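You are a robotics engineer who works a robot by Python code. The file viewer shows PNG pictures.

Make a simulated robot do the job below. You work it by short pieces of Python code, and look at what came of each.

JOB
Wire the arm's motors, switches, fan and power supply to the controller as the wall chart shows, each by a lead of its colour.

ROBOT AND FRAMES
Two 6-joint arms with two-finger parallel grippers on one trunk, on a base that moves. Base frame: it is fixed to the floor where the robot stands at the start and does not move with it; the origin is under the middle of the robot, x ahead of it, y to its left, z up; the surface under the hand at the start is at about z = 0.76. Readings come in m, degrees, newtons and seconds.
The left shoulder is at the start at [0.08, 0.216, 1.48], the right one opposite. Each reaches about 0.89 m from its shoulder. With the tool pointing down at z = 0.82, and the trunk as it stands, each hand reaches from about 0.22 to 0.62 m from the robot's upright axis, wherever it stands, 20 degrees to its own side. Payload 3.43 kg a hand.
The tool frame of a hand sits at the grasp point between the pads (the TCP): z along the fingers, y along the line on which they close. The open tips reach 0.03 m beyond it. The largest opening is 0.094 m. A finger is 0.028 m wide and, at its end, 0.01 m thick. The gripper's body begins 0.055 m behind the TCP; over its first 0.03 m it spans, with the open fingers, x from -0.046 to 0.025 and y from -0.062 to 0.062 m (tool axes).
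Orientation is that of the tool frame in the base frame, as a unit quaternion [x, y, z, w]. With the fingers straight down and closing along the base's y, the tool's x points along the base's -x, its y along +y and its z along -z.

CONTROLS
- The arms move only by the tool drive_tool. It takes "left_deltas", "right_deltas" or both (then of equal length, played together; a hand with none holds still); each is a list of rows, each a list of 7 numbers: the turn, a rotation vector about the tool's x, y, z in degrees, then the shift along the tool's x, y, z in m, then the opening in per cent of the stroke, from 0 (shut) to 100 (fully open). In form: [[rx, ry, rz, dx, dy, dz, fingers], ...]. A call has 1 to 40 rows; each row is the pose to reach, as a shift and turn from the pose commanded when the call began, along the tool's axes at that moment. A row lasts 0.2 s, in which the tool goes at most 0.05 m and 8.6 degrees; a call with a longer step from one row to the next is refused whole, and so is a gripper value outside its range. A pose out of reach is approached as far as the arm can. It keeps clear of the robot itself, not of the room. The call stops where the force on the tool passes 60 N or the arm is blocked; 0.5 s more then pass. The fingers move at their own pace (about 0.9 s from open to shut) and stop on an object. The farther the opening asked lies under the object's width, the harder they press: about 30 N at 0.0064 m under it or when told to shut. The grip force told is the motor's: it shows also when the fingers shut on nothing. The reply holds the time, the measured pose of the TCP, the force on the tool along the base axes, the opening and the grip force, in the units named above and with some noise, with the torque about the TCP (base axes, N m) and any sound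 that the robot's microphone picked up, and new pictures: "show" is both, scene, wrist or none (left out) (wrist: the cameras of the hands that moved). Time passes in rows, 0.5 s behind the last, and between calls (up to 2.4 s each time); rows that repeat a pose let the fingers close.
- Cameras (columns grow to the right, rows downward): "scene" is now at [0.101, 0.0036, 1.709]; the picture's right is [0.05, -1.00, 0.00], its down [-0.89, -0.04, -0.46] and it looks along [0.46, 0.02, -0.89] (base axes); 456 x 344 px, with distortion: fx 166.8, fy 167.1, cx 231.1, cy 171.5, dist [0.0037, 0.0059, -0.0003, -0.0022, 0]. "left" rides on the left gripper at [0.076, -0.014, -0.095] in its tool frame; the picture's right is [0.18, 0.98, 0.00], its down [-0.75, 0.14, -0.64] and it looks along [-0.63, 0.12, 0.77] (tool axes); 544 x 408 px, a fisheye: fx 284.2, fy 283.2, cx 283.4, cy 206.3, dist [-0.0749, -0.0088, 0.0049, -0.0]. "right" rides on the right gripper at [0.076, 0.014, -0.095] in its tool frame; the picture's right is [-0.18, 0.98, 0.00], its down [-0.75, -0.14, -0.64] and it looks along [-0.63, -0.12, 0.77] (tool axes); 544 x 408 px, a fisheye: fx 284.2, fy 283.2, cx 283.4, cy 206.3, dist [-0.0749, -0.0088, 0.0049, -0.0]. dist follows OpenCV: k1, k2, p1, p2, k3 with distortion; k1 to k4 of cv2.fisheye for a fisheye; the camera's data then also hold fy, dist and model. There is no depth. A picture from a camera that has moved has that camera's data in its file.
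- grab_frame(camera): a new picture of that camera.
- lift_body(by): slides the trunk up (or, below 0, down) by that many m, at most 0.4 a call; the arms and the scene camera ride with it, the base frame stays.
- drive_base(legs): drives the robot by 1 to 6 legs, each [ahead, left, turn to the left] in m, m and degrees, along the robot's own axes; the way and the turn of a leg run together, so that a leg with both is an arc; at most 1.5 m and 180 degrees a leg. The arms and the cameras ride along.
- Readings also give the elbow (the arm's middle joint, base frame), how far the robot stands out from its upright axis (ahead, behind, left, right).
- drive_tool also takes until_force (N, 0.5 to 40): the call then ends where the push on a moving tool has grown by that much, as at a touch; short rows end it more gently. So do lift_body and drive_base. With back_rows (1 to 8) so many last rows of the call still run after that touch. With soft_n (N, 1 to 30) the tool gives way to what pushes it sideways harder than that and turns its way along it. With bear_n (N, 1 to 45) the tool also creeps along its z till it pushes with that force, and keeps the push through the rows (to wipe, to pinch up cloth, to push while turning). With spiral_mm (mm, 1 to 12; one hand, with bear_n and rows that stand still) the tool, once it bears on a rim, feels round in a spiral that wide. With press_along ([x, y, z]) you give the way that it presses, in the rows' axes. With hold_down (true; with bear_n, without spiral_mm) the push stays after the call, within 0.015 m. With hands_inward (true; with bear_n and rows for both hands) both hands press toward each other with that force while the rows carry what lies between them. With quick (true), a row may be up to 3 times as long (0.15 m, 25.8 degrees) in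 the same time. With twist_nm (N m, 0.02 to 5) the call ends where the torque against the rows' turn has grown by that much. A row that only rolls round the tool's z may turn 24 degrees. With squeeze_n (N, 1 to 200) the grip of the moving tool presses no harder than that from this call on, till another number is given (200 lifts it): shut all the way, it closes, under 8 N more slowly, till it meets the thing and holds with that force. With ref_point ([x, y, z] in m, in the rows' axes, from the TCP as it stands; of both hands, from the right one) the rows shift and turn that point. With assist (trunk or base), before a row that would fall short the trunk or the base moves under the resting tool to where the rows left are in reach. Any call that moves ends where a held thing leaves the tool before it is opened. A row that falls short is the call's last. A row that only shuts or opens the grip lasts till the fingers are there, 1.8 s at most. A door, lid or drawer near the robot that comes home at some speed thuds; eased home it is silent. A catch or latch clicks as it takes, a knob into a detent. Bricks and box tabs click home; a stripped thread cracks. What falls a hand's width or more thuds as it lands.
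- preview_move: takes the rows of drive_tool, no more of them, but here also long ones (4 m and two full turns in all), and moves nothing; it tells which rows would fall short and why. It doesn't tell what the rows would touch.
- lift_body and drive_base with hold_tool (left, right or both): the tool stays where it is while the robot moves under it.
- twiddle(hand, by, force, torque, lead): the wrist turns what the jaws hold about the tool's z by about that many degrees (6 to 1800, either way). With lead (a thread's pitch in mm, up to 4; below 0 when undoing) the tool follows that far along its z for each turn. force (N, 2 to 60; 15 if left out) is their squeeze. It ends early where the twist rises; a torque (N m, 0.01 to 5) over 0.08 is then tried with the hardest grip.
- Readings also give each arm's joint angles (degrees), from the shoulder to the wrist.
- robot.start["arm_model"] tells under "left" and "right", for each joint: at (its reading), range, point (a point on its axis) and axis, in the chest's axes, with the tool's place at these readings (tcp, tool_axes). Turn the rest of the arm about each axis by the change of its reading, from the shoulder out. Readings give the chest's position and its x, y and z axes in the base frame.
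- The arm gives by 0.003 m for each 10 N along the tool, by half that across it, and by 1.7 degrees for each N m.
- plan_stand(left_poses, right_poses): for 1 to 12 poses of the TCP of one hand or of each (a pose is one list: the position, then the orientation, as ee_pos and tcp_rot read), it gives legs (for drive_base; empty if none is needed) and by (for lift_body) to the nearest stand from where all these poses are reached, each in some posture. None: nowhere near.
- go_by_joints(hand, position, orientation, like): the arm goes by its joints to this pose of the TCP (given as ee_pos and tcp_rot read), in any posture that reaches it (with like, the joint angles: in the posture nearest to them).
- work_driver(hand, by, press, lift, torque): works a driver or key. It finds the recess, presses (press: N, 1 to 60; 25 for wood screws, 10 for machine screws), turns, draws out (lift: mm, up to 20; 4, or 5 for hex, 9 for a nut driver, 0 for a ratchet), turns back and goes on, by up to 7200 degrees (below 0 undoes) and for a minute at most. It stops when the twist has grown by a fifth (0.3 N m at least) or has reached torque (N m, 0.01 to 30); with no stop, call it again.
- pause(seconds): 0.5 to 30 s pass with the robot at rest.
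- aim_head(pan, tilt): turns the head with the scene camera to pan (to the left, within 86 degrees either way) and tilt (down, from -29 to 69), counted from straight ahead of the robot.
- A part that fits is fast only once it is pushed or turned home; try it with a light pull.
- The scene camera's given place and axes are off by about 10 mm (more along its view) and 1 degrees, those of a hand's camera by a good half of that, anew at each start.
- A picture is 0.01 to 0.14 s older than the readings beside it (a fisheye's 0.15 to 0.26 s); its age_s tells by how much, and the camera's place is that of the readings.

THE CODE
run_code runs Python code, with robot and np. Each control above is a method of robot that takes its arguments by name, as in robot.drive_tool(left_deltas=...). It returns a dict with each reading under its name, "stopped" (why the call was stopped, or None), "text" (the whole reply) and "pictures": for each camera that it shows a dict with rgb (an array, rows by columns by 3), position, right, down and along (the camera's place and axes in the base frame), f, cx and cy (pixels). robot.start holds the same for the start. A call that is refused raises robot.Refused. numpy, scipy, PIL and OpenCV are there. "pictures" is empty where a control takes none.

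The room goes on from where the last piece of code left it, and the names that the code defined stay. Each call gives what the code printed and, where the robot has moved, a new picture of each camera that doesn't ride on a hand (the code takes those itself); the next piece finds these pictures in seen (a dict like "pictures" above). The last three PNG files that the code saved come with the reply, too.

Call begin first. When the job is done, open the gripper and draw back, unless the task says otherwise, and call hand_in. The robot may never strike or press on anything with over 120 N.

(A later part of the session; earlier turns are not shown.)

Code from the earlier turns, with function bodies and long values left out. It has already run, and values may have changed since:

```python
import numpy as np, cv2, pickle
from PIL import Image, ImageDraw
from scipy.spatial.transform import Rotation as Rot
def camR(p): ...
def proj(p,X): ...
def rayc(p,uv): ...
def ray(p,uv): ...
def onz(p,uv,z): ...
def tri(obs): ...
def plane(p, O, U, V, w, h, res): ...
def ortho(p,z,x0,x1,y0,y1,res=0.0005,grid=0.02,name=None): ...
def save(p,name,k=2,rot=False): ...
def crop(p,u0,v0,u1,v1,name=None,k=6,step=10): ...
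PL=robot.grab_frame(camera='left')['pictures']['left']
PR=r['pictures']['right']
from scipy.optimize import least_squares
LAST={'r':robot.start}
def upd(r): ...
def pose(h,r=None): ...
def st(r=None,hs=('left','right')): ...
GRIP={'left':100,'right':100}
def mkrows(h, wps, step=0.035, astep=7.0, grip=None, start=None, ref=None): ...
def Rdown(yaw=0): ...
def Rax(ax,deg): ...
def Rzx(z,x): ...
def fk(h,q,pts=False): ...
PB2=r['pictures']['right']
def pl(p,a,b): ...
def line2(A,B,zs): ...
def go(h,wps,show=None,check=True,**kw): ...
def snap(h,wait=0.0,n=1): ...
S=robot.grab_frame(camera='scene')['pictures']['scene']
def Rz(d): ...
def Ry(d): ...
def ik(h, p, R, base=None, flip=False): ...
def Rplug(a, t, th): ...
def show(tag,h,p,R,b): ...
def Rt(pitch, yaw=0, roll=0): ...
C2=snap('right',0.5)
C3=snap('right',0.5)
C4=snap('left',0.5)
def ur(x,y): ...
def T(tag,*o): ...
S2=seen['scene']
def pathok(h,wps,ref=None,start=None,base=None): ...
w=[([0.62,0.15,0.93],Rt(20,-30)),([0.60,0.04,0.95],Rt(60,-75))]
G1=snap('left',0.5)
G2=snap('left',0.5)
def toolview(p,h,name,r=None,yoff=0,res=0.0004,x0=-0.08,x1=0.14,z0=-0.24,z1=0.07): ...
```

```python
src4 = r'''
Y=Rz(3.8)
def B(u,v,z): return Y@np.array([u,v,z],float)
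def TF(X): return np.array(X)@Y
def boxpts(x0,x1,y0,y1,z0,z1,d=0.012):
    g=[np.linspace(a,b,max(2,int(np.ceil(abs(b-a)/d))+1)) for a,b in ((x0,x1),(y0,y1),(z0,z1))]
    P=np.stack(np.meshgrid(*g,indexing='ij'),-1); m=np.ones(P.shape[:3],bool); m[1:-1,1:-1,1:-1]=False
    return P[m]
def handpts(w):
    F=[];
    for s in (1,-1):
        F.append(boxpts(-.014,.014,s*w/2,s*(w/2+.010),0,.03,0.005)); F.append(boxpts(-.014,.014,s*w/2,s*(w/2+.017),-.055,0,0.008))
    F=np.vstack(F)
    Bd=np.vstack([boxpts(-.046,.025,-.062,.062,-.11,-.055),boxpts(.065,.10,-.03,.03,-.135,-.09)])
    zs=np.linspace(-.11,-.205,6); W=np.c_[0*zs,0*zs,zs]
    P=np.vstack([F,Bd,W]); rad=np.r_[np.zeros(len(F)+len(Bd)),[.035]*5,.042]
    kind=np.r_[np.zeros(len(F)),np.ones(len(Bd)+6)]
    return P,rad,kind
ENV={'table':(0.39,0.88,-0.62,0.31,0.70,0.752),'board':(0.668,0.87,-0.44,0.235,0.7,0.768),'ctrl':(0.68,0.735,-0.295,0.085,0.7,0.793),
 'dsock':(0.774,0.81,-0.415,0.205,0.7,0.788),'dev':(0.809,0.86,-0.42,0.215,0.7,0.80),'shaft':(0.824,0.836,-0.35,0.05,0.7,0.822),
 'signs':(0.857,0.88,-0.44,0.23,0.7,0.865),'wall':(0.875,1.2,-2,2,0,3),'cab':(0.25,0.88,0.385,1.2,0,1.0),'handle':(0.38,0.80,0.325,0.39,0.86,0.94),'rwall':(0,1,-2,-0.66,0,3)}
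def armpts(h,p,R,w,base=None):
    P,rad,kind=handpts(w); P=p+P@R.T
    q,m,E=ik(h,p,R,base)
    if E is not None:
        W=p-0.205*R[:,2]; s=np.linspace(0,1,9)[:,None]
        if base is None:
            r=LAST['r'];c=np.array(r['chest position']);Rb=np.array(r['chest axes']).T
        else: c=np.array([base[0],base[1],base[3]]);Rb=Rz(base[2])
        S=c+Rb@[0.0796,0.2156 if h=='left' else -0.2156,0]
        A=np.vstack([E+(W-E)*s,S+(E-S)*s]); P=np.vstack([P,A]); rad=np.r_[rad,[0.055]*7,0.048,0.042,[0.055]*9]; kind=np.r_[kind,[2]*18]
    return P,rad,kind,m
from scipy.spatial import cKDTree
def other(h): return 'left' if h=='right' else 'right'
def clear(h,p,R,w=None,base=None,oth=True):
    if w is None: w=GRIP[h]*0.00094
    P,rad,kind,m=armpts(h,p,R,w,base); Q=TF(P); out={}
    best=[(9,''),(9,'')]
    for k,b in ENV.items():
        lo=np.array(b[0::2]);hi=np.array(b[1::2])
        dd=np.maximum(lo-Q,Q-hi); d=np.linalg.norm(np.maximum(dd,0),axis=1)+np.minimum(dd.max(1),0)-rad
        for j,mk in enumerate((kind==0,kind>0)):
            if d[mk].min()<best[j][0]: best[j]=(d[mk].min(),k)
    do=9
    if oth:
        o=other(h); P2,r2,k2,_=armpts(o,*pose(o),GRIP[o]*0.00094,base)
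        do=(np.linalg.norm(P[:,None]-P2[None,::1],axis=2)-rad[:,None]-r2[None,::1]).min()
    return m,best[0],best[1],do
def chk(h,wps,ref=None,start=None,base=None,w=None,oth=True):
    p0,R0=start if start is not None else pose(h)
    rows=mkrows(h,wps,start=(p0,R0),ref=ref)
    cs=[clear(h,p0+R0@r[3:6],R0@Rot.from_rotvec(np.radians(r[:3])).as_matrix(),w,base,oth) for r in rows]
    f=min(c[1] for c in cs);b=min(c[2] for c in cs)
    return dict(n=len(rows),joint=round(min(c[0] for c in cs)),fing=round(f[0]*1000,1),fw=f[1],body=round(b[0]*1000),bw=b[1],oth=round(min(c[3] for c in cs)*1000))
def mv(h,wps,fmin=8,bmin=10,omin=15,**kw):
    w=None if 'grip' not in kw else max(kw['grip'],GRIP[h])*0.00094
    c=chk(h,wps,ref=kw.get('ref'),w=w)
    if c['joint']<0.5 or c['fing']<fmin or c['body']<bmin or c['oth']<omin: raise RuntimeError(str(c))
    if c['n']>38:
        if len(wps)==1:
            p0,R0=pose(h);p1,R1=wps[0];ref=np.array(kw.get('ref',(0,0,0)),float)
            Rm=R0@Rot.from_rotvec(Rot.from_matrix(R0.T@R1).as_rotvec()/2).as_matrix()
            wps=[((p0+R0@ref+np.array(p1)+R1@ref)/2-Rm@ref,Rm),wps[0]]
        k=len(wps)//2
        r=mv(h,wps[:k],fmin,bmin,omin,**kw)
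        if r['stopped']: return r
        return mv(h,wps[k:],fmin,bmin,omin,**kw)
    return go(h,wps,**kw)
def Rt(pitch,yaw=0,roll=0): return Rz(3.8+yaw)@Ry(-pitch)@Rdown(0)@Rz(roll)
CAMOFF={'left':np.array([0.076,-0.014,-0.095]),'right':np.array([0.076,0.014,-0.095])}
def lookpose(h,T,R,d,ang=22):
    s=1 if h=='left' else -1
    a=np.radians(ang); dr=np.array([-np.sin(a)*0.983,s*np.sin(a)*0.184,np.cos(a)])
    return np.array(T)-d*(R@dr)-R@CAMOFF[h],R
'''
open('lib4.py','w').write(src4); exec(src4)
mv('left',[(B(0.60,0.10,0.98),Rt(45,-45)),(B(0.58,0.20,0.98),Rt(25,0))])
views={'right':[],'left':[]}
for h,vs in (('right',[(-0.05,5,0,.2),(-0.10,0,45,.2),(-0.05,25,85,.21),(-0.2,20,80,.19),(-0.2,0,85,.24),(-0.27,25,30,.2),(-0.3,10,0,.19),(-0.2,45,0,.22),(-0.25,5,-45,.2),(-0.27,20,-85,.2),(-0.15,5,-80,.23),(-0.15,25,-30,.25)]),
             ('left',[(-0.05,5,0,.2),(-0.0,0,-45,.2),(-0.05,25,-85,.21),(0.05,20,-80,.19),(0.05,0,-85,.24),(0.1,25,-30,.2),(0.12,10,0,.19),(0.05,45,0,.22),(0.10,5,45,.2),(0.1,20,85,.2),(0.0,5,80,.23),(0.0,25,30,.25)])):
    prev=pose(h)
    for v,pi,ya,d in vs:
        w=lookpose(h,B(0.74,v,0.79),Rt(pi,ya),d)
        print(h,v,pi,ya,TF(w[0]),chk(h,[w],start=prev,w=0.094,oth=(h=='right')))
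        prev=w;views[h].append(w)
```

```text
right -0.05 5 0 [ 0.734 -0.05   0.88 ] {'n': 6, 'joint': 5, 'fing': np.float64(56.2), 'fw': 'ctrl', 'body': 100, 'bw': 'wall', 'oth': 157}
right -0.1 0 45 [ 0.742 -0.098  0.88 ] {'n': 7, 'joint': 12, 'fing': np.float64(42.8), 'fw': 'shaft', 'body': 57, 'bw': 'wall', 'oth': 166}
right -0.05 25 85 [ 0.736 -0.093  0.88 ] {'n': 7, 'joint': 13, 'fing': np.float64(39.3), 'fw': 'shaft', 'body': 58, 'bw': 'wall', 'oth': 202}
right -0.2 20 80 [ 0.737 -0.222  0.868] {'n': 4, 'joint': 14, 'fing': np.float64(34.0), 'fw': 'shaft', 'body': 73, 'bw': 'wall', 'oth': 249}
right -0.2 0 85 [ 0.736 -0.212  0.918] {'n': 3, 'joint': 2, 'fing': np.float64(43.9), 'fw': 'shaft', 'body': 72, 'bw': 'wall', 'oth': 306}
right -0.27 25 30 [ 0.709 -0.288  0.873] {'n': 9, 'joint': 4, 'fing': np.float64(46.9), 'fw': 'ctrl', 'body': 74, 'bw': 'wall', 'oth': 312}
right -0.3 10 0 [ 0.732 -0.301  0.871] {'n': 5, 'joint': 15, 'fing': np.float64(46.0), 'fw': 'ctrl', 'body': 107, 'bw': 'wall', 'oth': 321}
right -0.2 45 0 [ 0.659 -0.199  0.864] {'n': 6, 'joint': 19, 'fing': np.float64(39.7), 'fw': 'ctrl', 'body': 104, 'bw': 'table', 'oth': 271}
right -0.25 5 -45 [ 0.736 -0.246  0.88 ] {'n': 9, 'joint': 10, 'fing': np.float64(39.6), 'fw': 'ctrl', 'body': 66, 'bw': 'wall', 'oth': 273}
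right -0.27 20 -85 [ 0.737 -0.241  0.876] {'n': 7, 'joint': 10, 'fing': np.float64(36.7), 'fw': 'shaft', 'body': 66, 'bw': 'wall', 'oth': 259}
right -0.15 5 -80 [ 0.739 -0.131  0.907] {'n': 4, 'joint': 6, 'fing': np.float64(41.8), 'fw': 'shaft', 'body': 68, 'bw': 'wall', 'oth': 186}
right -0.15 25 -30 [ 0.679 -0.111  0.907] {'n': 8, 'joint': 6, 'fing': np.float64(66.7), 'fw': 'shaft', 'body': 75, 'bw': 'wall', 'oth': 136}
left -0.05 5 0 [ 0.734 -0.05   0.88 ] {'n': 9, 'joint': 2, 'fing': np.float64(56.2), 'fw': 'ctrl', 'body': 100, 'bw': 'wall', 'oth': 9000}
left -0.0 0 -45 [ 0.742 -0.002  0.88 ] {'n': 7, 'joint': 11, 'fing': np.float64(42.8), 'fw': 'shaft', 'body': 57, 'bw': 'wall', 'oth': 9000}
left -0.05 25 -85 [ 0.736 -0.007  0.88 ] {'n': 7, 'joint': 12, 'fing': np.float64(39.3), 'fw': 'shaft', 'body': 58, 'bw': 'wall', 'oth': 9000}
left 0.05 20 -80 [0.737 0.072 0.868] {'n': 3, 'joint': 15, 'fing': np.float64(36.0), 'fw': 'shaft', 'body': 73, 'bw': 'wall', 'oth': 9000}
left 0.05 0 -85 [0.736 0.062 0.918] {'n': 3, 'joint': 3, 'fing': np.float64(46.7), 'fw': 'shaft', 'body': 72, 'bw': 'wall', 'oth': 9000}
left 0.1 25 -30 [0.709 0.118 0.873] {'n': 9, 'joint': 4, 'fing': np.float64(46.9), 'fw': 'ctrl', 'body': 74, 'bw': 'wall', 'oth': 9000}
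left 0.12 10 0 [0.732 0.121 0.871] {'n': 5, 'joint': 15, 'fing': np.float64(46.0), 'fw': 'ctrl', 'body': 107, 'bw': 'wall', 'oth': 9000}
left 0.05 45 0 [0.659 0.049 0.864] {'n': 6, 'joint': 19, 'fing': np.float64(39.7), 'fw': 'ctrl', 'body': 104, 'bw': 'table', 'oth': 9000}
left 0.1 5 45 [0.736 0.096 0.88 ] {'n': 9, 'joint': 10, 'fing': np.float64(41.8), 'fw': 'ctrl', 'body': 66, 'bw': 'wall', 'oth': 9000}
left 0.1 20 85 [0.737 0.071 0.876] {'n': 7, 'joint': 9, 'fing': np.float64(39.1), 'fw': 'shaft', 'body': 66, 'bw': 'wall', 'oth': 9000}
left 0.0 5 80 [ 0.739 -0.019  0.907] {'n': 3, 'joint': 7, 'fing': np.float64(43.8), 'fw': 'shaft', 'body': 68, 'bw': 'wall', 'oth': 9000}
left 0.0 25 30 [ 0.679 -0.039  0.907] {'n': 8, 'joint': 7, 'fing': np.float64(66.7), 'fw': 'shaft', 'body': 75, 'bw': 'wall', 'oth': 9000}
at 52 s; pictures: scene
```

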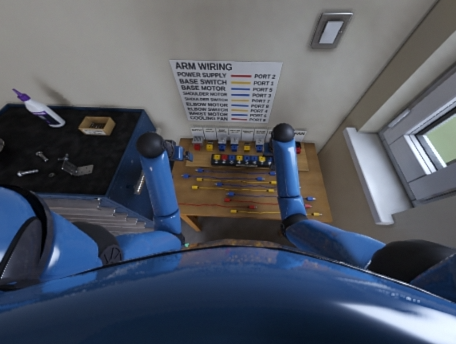

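```python
CAL={'left':[C4,G1],'right':[C2,C3]}
for w in views['right']:
    r=mv('right',[w],grip=100); 
    if r['stopped']: break
    CAL['right'].append(snap('right',0.8,n=3))
mv('right',[(B(0.58,-0.36,0.98),Rt(25,0))])
for w in views['left']:
    r=mv('left',[w],grip=100)
    if r['stopped']: break
    CAL['left'].append(snap('left',0.8,n=3))
mv('left',[(B(0.58,0.18,0.98),Rt(25,0))])
st()
def mosaic(ims,nc,name=None):
    h=max(i.shape[0] for i in ims);w=max(i.shape[1] for i in ims);nr=(len(ims)+nc-1)//nc
    M=np.zeros((nr*h,nc*w,3),np.uint8)
    for k,i in enumerate(ims): M[k//nc*h:k//nc*h+i.shape[0],k%nc*w:k%nc*w+i.shape[1]]=i
    if name: Image.fromarray(M).save(name)
    return M
mosaic([cv2.resize(p['rgb'],(272,204),interpolation=cv2.INTER_AREA) for p in CAL['right'][2:]+CAL['left'][2:]],5,'a.png')
pickle.dump(CAL,open('cal.pkl','wb'))
```

```text
left p [0.565 0.216 0.98 ] z [ 0.428  0.034 -0.903] x [-0.901 -0.062 -0.43 ] F [0.5, -0.4, 0.0] w 0.094 0.1 q [4.4, 3.1, 0.0, 135.6, 1.7, -113.3, -3.1]
right p [ 0.599 -0.32   0.981] z [ 0.421  0.029 -0.907] x [-0.905 -0.059 -0.422] F [0.5, -1.1, 0.0] w 0.0939 0.1 q [15.7, 5.0, 0.0, 133.7, 7.3, -114.4, -11.3]
stopped None clock 118.4 base [0.1225, -0.0524, 3.8] chest [0.1212, -0.0525, 1.3094]
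at 118 s; pictures: scene, a.png
```

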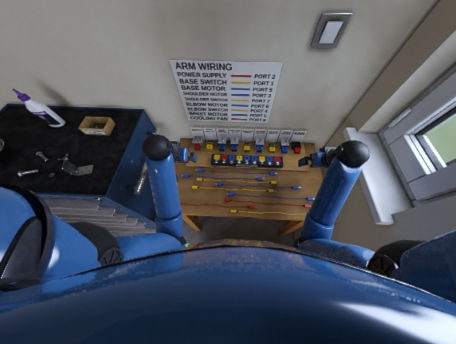

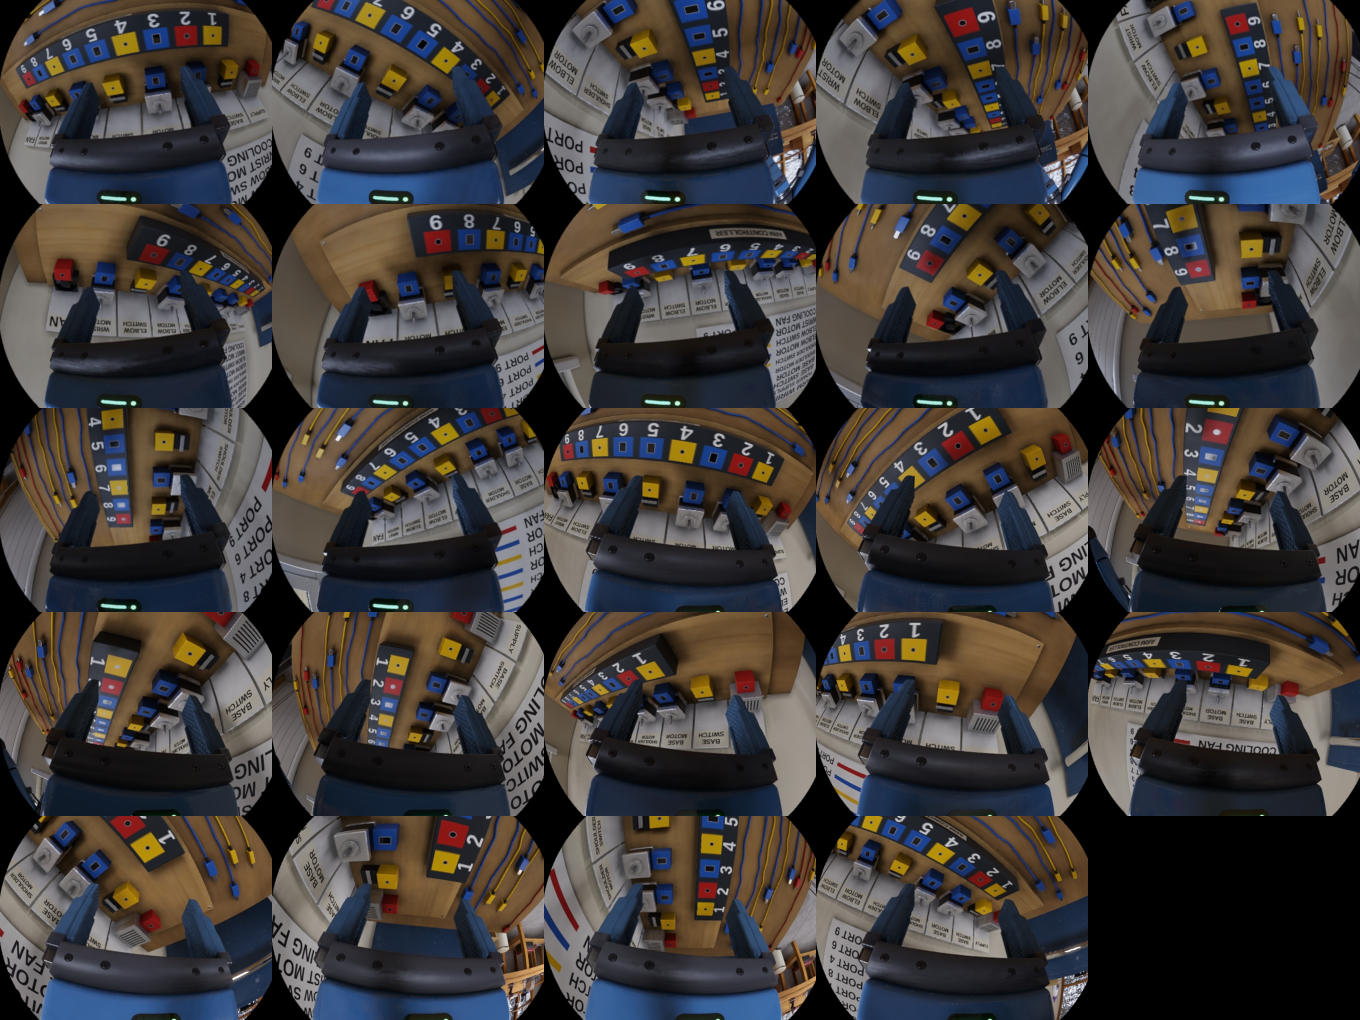

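```python
src5 = r'''
from scipy import ndimage as ndi
COL={'P1':'y','P2':'r','P3':'b','P4':'y','P5':'b','P6':'b','P7':'y','P8':'b','P9':'r','D1':'r','D2':'y','D3':'b','D4':'b','D5':'y','D6':'b','D7':'y','D8':'b','D9':'r'}
def cness(im,c):
    f=im.astype(float);R,G,Bl=f[...,0],f[...,1],f[...,2]
    return {'y':(R+G)/2-Bl,'r':R-(G+Bl)/2,'b':Bl-(R+G)/2}[c]
def findhole(p,X,c,half=0.022,res=0.00025,dbg=False):
    uv=proj(p,X)[0]
    if not(8<uv[0]<535 and 8<uv[1]<290): return None
    d=X-p['position'];D=np.linalg.norm(d)
    if D>0.30 or -d[2]/D<0.45: return None
    U=-Y[:,1];V=-Y[:,0];O=X-half*U-half*V
    im=plane(p,O,U,V,2*half,2*half,res); k=cness(im,c)
    n=k.shape[0]; c0=np.percentile(k[n//4:-n//4,n//4:-n//4],70)
    if c0<45: return None
    m=k>0.6*c0; holes=ndi.binary_fill_holes(m)&~m
    lab,nl=ndi.label(holes); best=None
    for i in range(1,nl+1):
        a=(lab==i).sum()*res*res*1e6
        lo,hi={'y':(10,70),'r':(20,110),'b':(90,260)}[c]
        if lo<a<hi:
            mk=ndi.binary_dilation(lab==i,iterations=5); ring=ndi.binary_dilation(mk,iterations=4)&~mk
            c1=np.median(k[ring])
            if k[ring].std()>0.12*c1: continue
            w=np.clip((0.85*c1-k)/(0.55*c1),0,1)*mk
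            cy,cx=ndi.center_of_mass(w); P=O+cx*res*U+cy*res*V
            if best is None or np.linalg.norm(P-X)<np.linalg.norm(best[0]-X): best=(P,a)
    if best is None: return None
    return (proj(p,best[0])[0],best[0],best[1],im) 
CORR={'left':np.zeros(6),'right':np.zeros(6)}
def fix(p,corr=None):
    if 'raw' in p: p=p['raw']
    c=CORR[p['hand']] if corr is None else corr
    R=camR(p);q=dict(p);q['raw']=p
    q['position']=p['position']+R@c[:3]
    R2=R@Rot.from_rotvec(c[3:6]).as_matrix(); q['right'],q['down'],q['along']=R2.T
    return q
'''
open('lib5.py','w').write(src5); exec(src5)
SK={}
for i in range(9):
    SK['P%d'%(i+1)]=B(0.7135,0.059-0.041*i,0.791); SK['D%d'%(i+1)]=B(0.7895,0.187-0.073*i,0.784)
def detect():
    obs=[]
    for h in CAL:
        for j,p in enumerate(CAL[h]):
            for k in SK:
                f=findhole(fix(p),SK[k],COL[k])
                if f is not None: obs.append((h,j,k,f[0],f[2]))
    return obs
names=list(SK)
def solve(obs):
    def unpack(x): return {'left':x[:6],'right':x[6:12]},{k:x[12+3*i:15+3*i] for i,k in enumerate(names)}
    def res(x):
        C,S=unpack(x); F={(h,j):fix(p,C[h]) for h in CAL for j,p in enumerate(CAL[h])}
        return np.concatenate([proj(F[h,j],S[k])[0]-uv for h,j,k,uv,a in obs]+[(x[12:]-x0[12:])*5])
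    x0=np.concatenate([CORR['left'],CORR['right']]+[SK[k] for k in names])
    s=least_squares(res,x0,loss='soft_l1',f_scale=0.7,x_scale=0.001,max_nfev=30)
    C,S=unpack(s.x);CORR.update(C);SK.update(S)
    e=s.fun[:2*len(obs)].reshape(-1,2); return e
for it in range(2):
    obs=detect(); e=solve(obs); print(len(obs),np.sqrt((e**2).mean()),np.median(np.abs(e)))
for h in CORR: print(h,CORR[h][:3]*1000,np.degrees(CORR[h][3:]))
for k in sorted(names): print(k,(TF(SK[k])*1000).round(1),sum(o[2]==k for o in obs),np.median([o[4] for o in obs if o[2]==k]).round())
for h in CAL:
    for j in range(len(CAL[h])):
        m=[i for i,o in enumerate(obs) if o[0]==h and o[1]==j]
        if m: print(h,j,len(m),e[m].mean(0).round(2),e[m].std(0).round(2))
```

```text
185 0.8116300834042416 0.473599003108248
226 0.7926175379389278 0.4872553159047044
left [-1.095 -1.921 -1.2  ] [ 0.428 -0.077  0.073]
right [ 5.322 -2.835 -5.118] [-0.521  0.298  0.028]
D1 [778.9 179.7 794.5] 6 54.0
D2 [778.9 109.2 795. ] 11 33.0
D3 [779.1  39.  795.2] 13 155.0
D4 [779.2 -30.8 795.5] 15 151.0
D5 [ 779.  -100.3  795.7] 17 29.0
D6 [ 779.6 -169.8  795.5] 10 148.0
D7 [ 779.4 -239.9  795.7] 10 31.0
D8 [ 779.4 -309.7  795.4] 8 145.0
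D9 [ 780.7 -381.1  795.3] 2 48.0
P1 [707.1  59.  801.1] 16 33.0
P2 [707.1  18.9 801.3] 18 55.0
P3 [707.3 -21.  801.3] 16 154.0
P4 [707.3 -60.7 801.7] 16 33.0
P5 [ 707.5 -100.3  801.4] 16 152.0
P6 [ 707.7 -140.2  801.4] 15 150.0
P7 [ 707.6 -180.2  801.3] 14 33.0
P8 [ 707.5 -220.   801.4] 12 150.0
P9 [ 707.3 -259.9  801.5] 11 56.0
left 0 10 [-0.04 -0.07] [0.21 0.21]
left 1 5 [ 0.72 -0.18] [0.2 0.1]
left 2 14 [ 0.8  -0.81] [0.52 0.23]
left 3 8 [0.16 0.4 ] [0.22 0.15]
left 4 8 [ 0.18 -1.57] [0.37 0.1 ]
left 5 7 [-0.3  -0.73] [0.13 0.39]
left 6 7 [-0.04  0.31] [0.07 0.17]
left 7 6 [-0.71  0.8 ] [0.56 0.26]
left 8 9 [-0.63  0.1 ] [0.31 0.34]
left 10 6 [-0.16  0.4 ] [0.31 0.12]
left 11 5 [-0.26  0.59] [0.11 0.17]
left 12 7 [-1.58  0.04] [0.22 0.32]
left 13 12 [0.52 0.48] [0.31 0.26]
right 0 12 [-0.65  0.45] [0.3 0.2]
right 1 13 [-0.29 -0.54] [0.77 0.4 ]
right 2 12 [0.02 0.1 ] [0.25 0.2 ]
right 3 10 [ 0.35 -1.23] [0.4  0.39]
right 4 10 [ 0.67 -0.38] [0.18 0.29]
right 5 8 [-0.47  0.2 ] [0.23 0.13]
right 6 9 [-0.31 -0.59] [0.22 0.16]
right 7 8 [ 1.46 -0.25] [0.67 0.3 ]
right 8 8 [-0.01  1.56] [0.2  0.18]
right 10 6 [2.14 0.56] [0.38 0.42]
right 11 6 [-1.59 -0.41] [0.92 0.34]
right 12 9 [0.98 0.56] [0.25 0.15]
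right 13 11 [-1.05  0.37] [0.41 0.2 ]
at 118 s; pictures: none, as the robot has not moved
```

```python
for p in (PL,):p['hand']='left'
PR['hand']='right'
def T(tag,*o):
    X,e=tri([(fix(p),ur(*xy)) for p,xy in o]); print(tag,(TF(X)*1000).round(1),[tuple(map(float,a)) for a in e]); return X
T('motor3 fl',(C2,(212,667)),(C3,(98,540)),(C4,(581,500)))
T('motor3 fr',(C2,(277,666)),(C3,(160,541)),(C4,(686,504)))
T('motor3 shaft',(C2,(241,617)),(C3,(112,483)),(C4,(643,433)))
T('sign2 tr',(C2,(186,537)),(C3,(54,385)),(C4,(570,292)))
T('chart br',(C2,(621,420)),(C4,(1052,330)))
def orthoT(p,z,u0,u1,v0,v1,res=0.0005,grid=0.02,name=None):
    im=plane(fix(p),B(u1,v1,z),-Y[:,1],-Y[:,0],v1-v0,u1-u0,res).copy()
    if grid:
        for x in np.arange(np.ceil(u0/grid-1e-6)*grid,u1,grid):
            j=int(round((u1-x)/res)); cv2.putText(im,'%d'%round(x*1000),(0,j+4),0,0.38,(255,255,255),1)
            for y in np.arange(np.ceil(v0/grid-1e-6)*grid,v1,grid):
                cv2.circle(im,(int(round((v1-y)/res)),j),1,(0,255,0),-1)
        for y in np.arange(np.ceil(v0/grid-1e-6)*grid,v1,grid):
            cv2.putText(im,'%d'%round(y*1000),(int(round((v1-y)/res))-14,12),0,0.38,(255,255,255),1)
    if name: Image.fromarray(im).save(name)
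    return im
w=lookpose('left',B(0.61,0.16,0.765),Rt(10,0),0.175); print(TF(w[0]))
mv('left',[w]); V1=snap('left',0.8,n=3)
w=lookpose('left',B(0.61,0.16,0.765),Rt(45,0),0.19); print(TF(w[0]))
mv('left',[w]); V2=snap('left',0.8,n=3)
w=lookpose('left',B(0.60,0.14,0.765),Rt(20,-75),0.18); print(TF(w[0]))
mv('left',[w]); V3=snap('left',0.8,n=3)
save(V1,'a.png');save(V2,'b.png');save(V3,'c.png')
```

```text
motor3 fl [797.6  61.3 803.9] [(-0.7, 1.4), (-0.2, -2.0), (1.2, 0.3)]
motor3 fr [798.8  17.6 804.2] [(-0.3, 1.3), (0.1, 1.1), (1.3, -3.0)]
motor3 shaft [816.4  39.6 826.9] [(0.8, 0.4), (-0.7, 0.3), (-0.1, -0.8)]
sign2 tr [849.2  76.5 867.2] [(-0.7, 0.4), (0.4, -0.2), (0.6, -0.4)]
chart br [ 863.7 -199.4  899.8] [(-0.0, 0.8), (0.3, -0.7)]
[0.61  0.162 0.833]
[0.557 0.161 0.827]
[0.598 0.155 0.836]
at 127 s; pictures: scene, a.png, b.png, c.png
```

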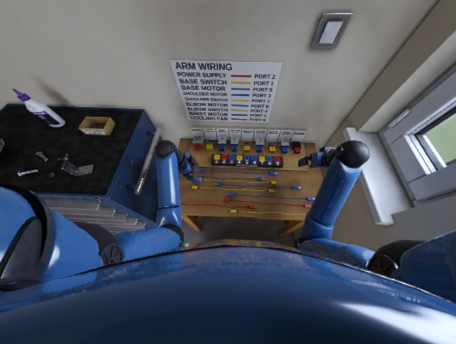

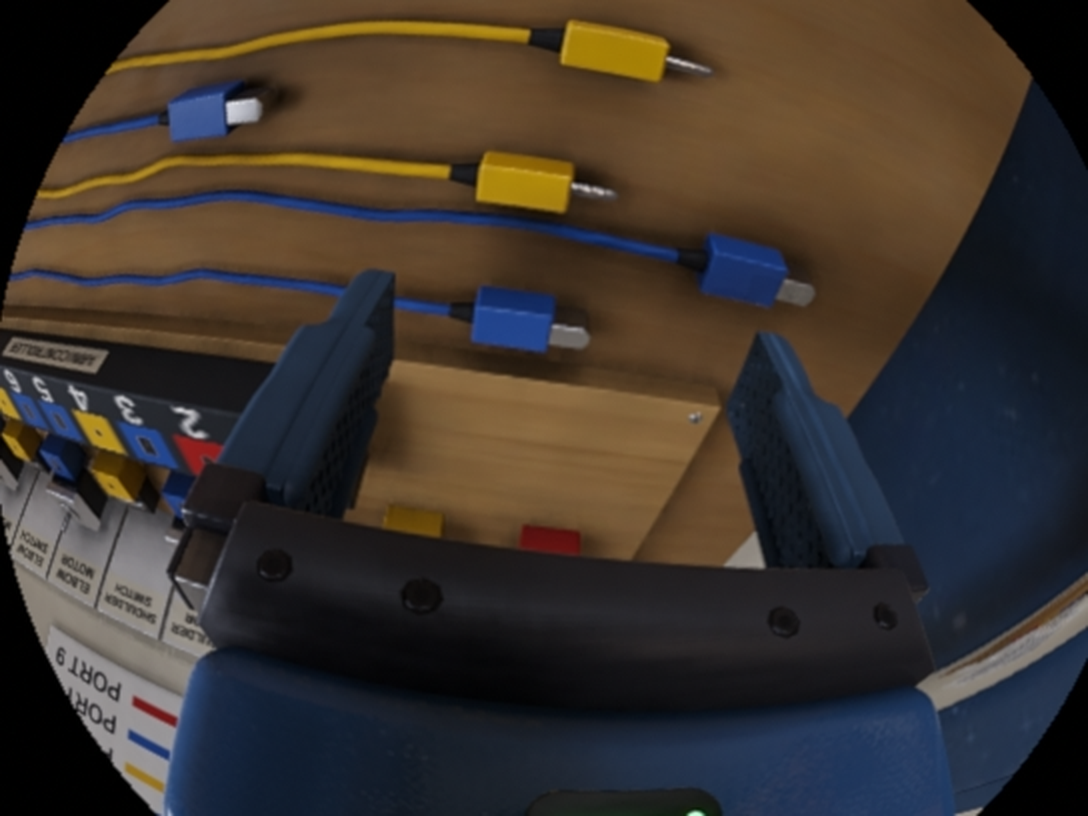

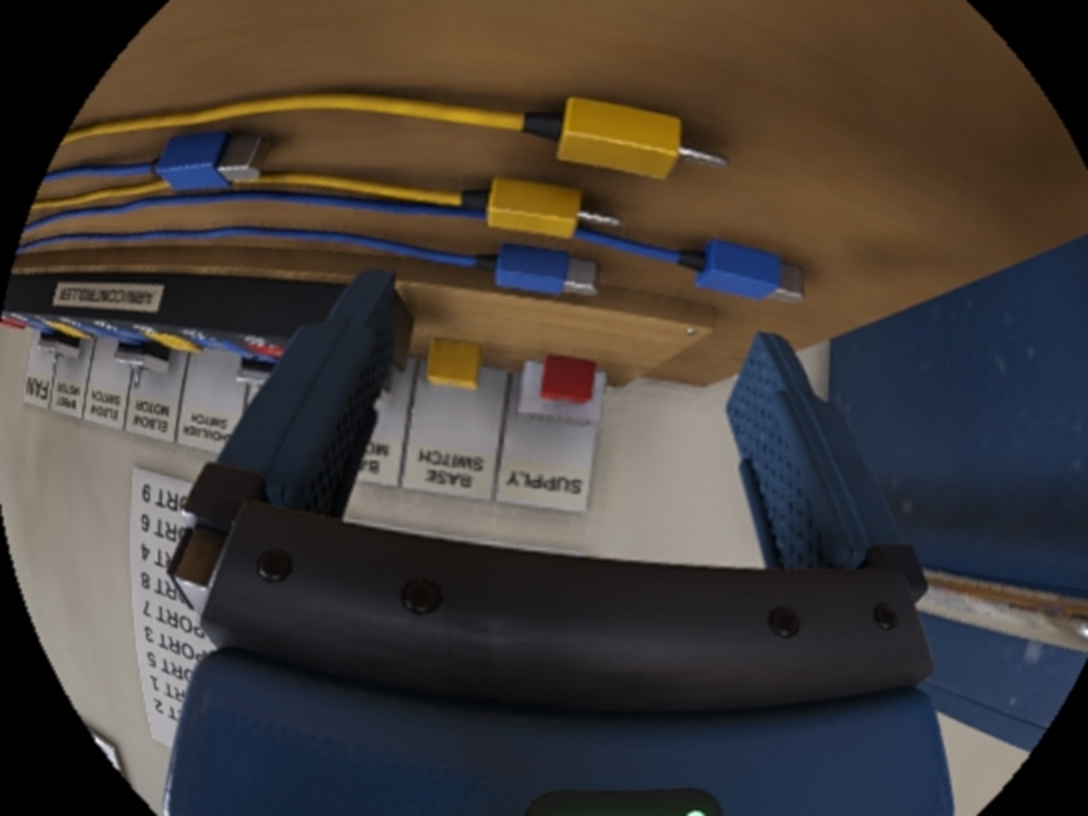

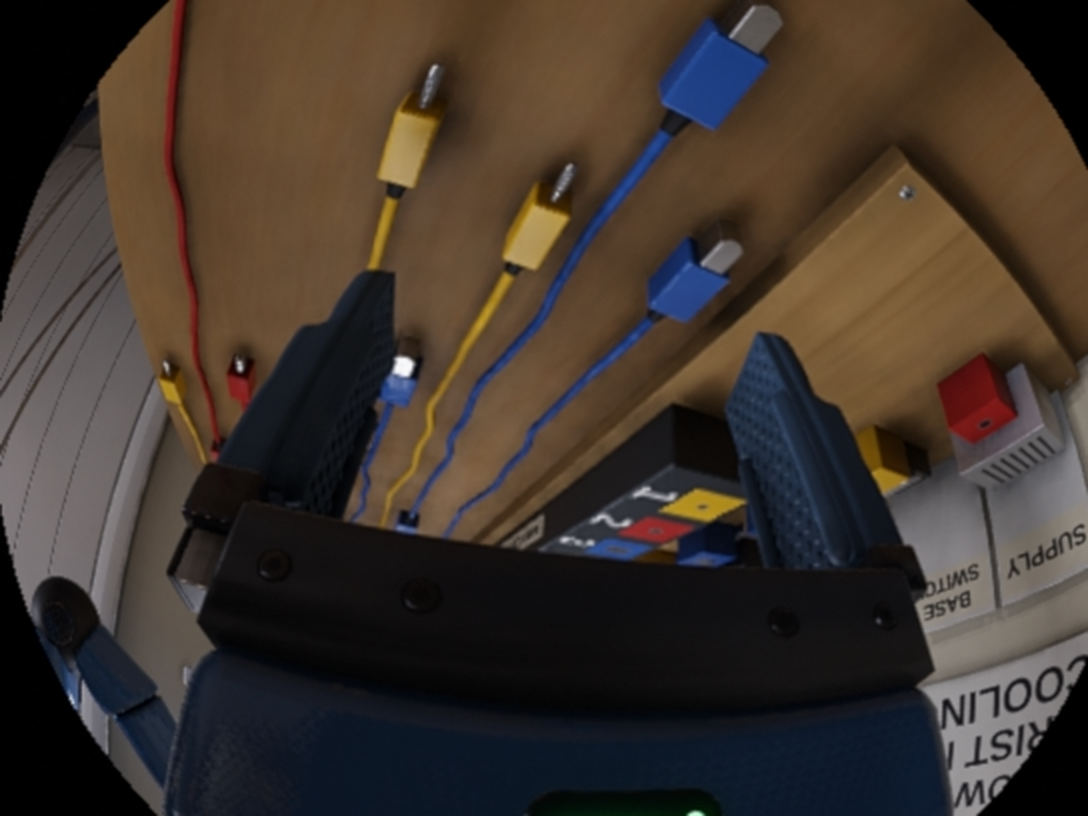

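```python
a=[np.array(crop(V1,320,105,420,165,k=6)),np.array(crop(V2,320,105,420,165,k=6)),np.array(crop(V3,310,0,410,72,k=6)),np.array(crop(V3,300,100,400,172,k=6))]
mosaic(a,2,'a.png')
a=[np.array(crop(V1,260,0,360,60,k=6)),np.array(crop(V2,260,35,370,95,k=6)),np.array(crop(V3,170,25,270,105,k=6)),np.array(crop(V2,60,50,160,110,k=6))]
mosaic(a,2,'b.png');
```

```text
at 127 s; pictures: a.png, b.png
```

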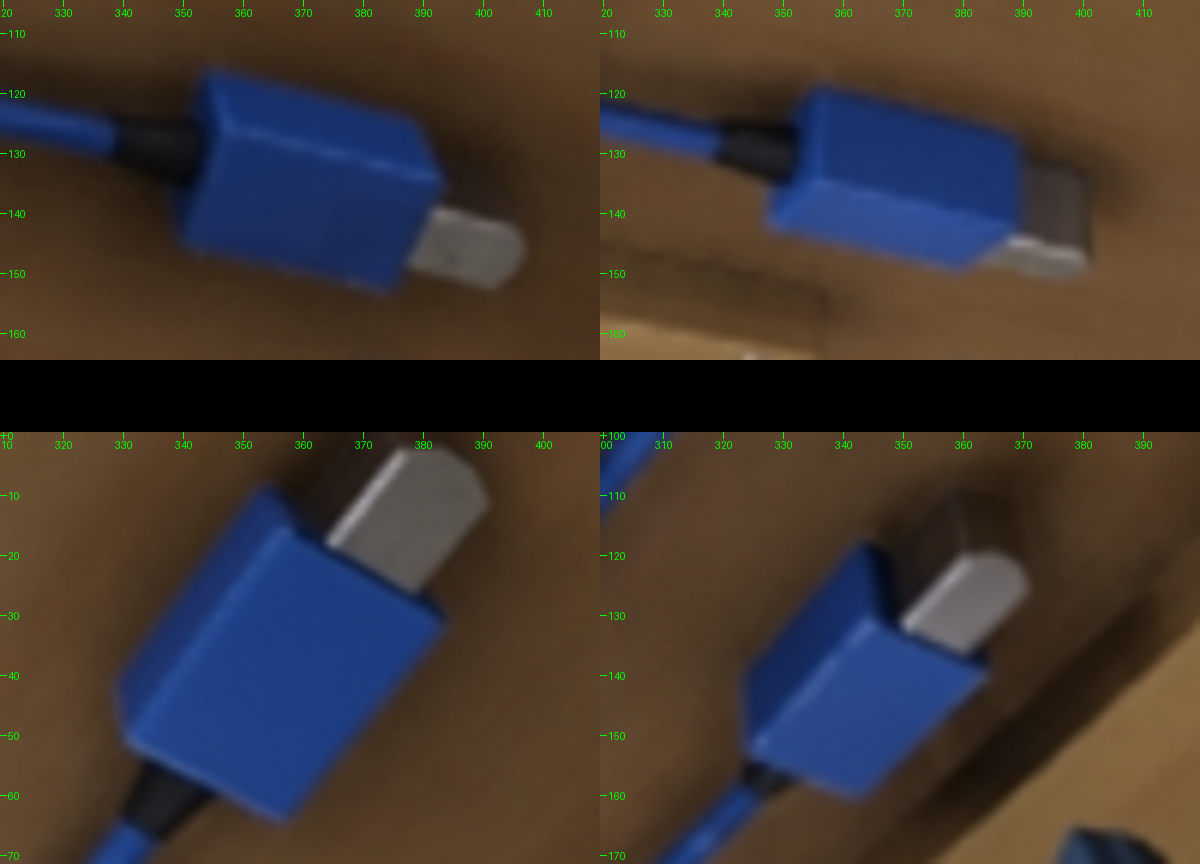

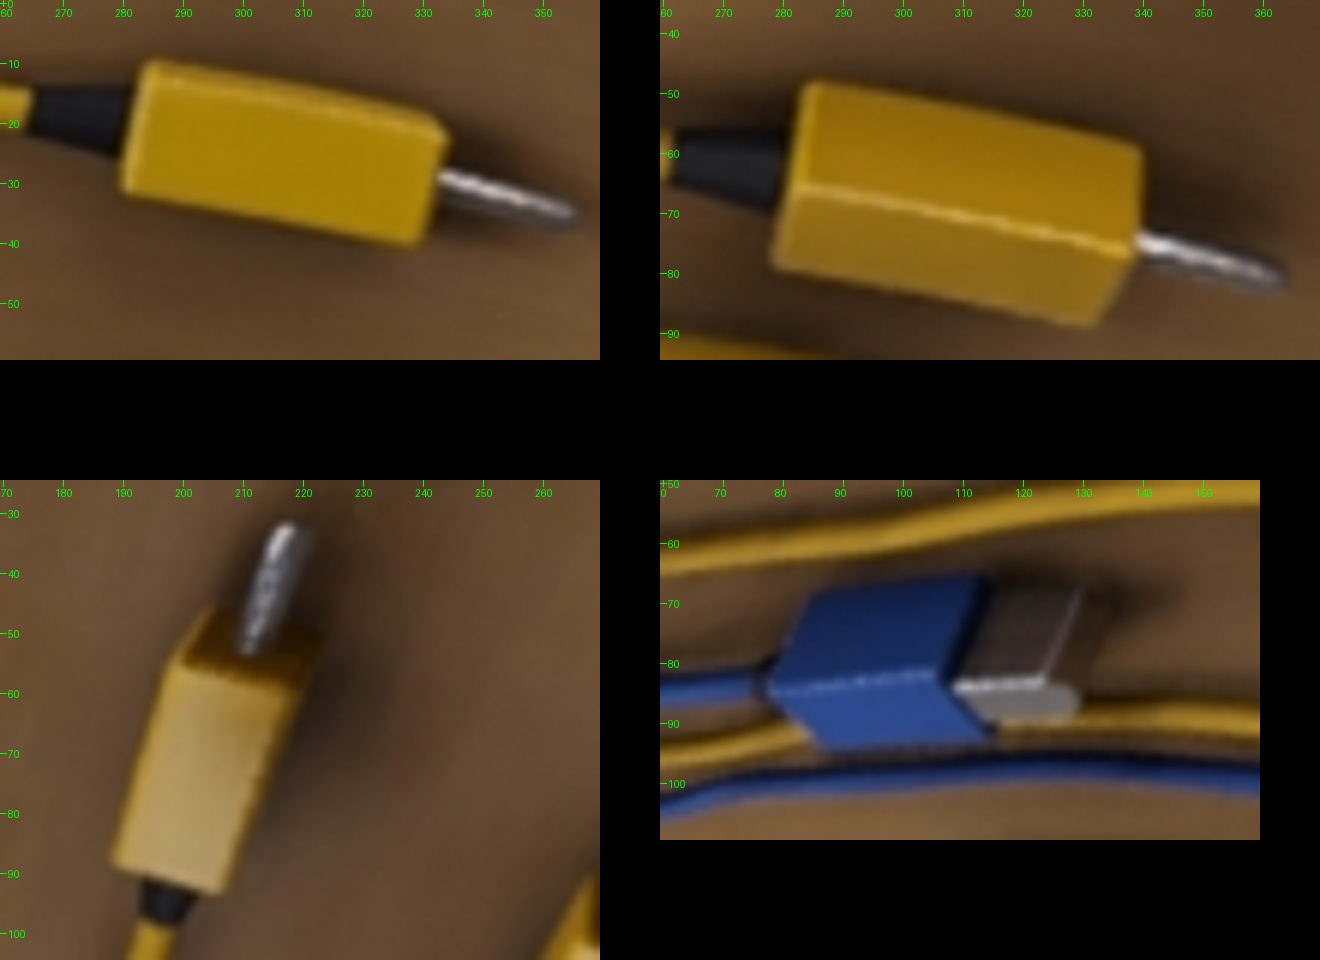

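```python
def T2(tag,*o):
    X,e=tri([(fix(p),xy) for p,xy in o]); print(tag,(TF(X)*1000).round(1),[tuple(map(float,a)) for a in e]); return X
T2('B2 top rear near',(V1,(357,126)),(V2,(355.5,134.5)),(V3,(330.5,51)))
T2('B2 top rear far',(V1,(349.5,145)),(V2,(347,142)),(V3,(356.5,65)))
T2('B2 top front near',(V1,(393.5,134.5)),(V2,(388.5,142.5)),(V3,(357,15)))
T2('B2 top front far',(V1,(384.5,153.5)),(V2,(380,149.5)),(V3,(384,31)))
T2('B2 bot rear near',(V1,(354.5,115.5)),(V2,(356,118.5)),(V3,(329,42)))
T2('B2 bot front near',(V1,(389,125)),(V2,(389,127)),(V3,(353.5,7.5)))
T2('blade top root near',(V1,(391.5,139)),(V2,(387.5,144)),(V3,(364,18)))
T2('blade top root far',(V1,(387,149)),(V2,(383,148)),(V3,(378,26.5)))
T2('blade top tip',(V1,(407,146.5)),(V2,(400,149.5)),(V3,(385.5,3.5)))
T2('Y top rear near',(V1,(283,12)),(V2,(282,65.5)),(V3,(188,88.5)))
T2('Y top rear far',(V1,(279.5,31.5)),(V2,(277.5,79)),(V3,(206.5,93.5)))
T2('Y top front near',(V1,(334,21.5)),(V2,(339.5,76.5)),(V3,(198.5,54.5)))
T2('Y top front far',(V1,(329,40.5)),(V2,(332,89)),(V3,(219,59.5)))
T2('Y bot front near',(V2,(340,59)),(V3,(205,45)))
T2('Y tip',(V1,(357,36)),(V2,(364,81.5)),(V3,(219,32)))
mosaic([orthoT(CAL['left'][2],0.8014,0.685,0.73,-0.125,0.035,res=0.00015,grid=0.01),orthoT(CAL['right'][2],0.7955,0.755,0.83,-0.195,-0.01,res=0.00017,grid=0.01)],1,'a.png');
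```

```text
B2 top rear near [595.  201.8 771.8] [(-0.3, -1.5), (-0.1, 0.8), (1.2, 0.0)]
B2 top rear far [610.  201.7 772.1] [(-0.6, -0.9), (0.3, 0.6), (0.6, 0.0)]
B2 top front near [594.8 226.5 771.7] [(-0.7, -1.1), (0.6, 0.6), (0.9, 0.4)]
B2 top front far [610.  226.9 772.1] [(0.0, -1.3), (-0.1, 0.5), (1.1, 0.5)]
B2 bot rear near [594.8 201.9 760.3] [(-0.8, -0.9), (0.3, 0.7), (0.6, -0.3)]
B2 bot front near [594.9 227.  759.9] [(-0.5, -1.3), (0.6, 0.6), (1.2, 0.7)]
blade top root near [598.4 227.1 771.4] [(-0.2, -1.2), (-0.0, 0.5), (1.0, 0.2)]
blade top root far [606.2 227.3 772. ] [(0.1, -1.2), (-0.3, 0.4), (1.1, 0.3)]
blade top tip [601.7 240.2 771.3] [(-0.9, -0.2), (1.0, 0.3), (0.1, 0.4)]
Y top rear near [536.  147.3 771.4] [(-0.1, -1.6), (-0.2, 1.0), (1.2, -0.2)]
Y top rear far [547.5 147.2 771.5] [(-0.8, -1.5), (1.1, 0.7), (1.0, 0.2)]
Y top front near [535.8 172.2 771.2] [(-0.4, -1.4), (-0.3, 1.1), (1.0, -0.6)]
Y top front far [547.3 172.4 771.3] [(-0.3, -1.2), (0.3, 0.7), (0.9, 0.1)]
Y bot front near [535.6 172.2 760.4] [(0.1, -0.0), (0.0, 0.1)]
Y tip [541.4 186.4 766.3] [(-1.0, -1.4), (0.6, 1.1), (1.0, -0.3)]
at 127 s; pictures: a.png
```

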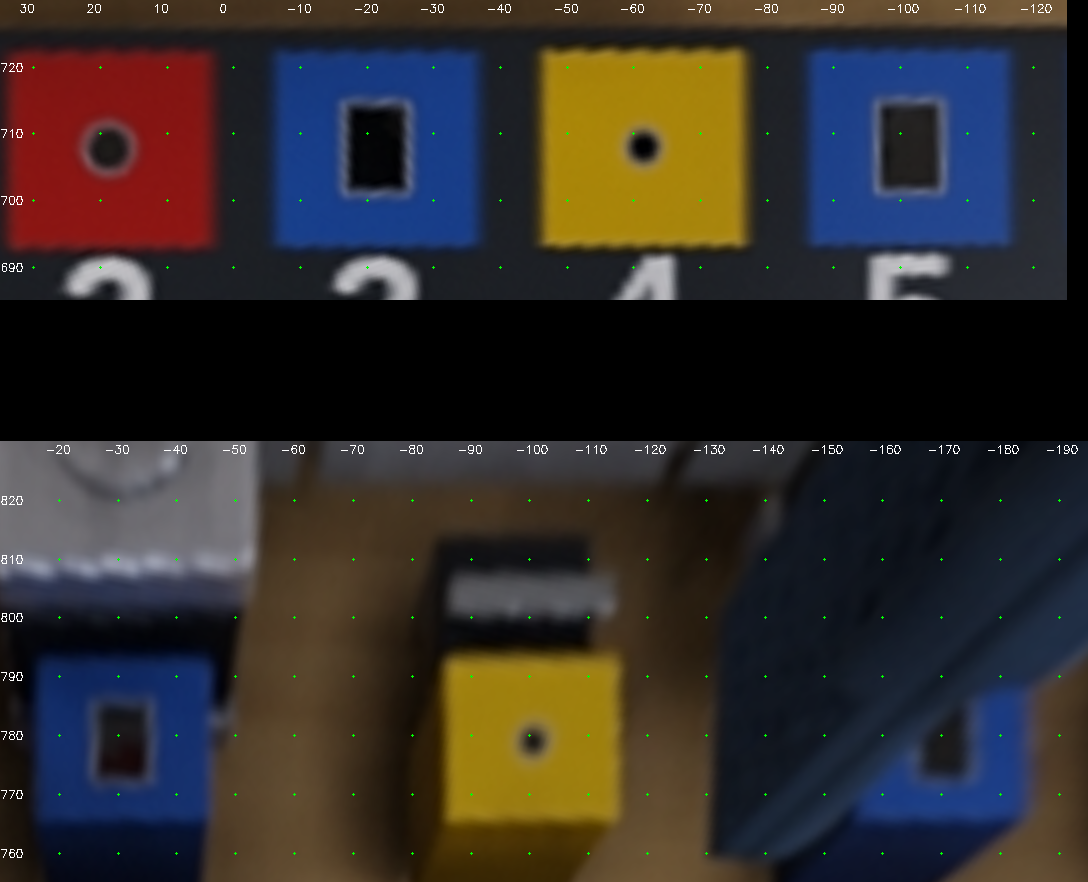

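```python
a=orthoT(CAL['left'][8],0.8014,0.64,0.74,-0.03,0.24,res=0.0003,grid=0.02)
b=orthoT(V1,0.772,0.56,0.70,-0.03,0.24,res=0.0003,grid=0.02)
mosaic([a,b],1,'a.png')
def boxedges(x0,x1,y0,y1,z0,z1):
    import itertools
    V=np.array(list(itertools.product((x0,x1),(y0,y1),(z0,z1))));E=[]
    for i in range(8):
        for j in range(i+1,8):
            if bin(i^j).count('1')==1: E.append((V[i],V[j]))
    return E
def overlay(p,segs,box,k=6,name=None,step=10):
    q=fix(p);im=crop(p,*box,k=k,step=step);d=ImageDraw.Draw(im)
    for a,b,c in segs:
        uv=proj(q,np.linspace(a,b,5)); d.line([((u-int(box[0])+.5)*k,(v-int(box[1])+.5)*k) for u,v in uv],fill=c,width=1)
    if name: im.save(name)
    return np.array(im)
def fingsegs(h,r):
    c,R=pose(h,r);w=r[h+'_gripper_width'];S=[]
    for s in (1,-1):
        S+=[(c+R@a,c+R@b,(255,0,255)) for a,b in boxedges(-.014,.014,s*w/2,s*(w/2+.01),0.0,.03)]
    return S
ims=[overlay(p,fingsegs(p['hand'],p['r']),(140,120,430,240),k=4) for p in (CAL['left'][9],CAL['right'][9])]
mosaic(ims,1,'b.png');
```

```text
at 127 s; pictures: a.png, b.png
```

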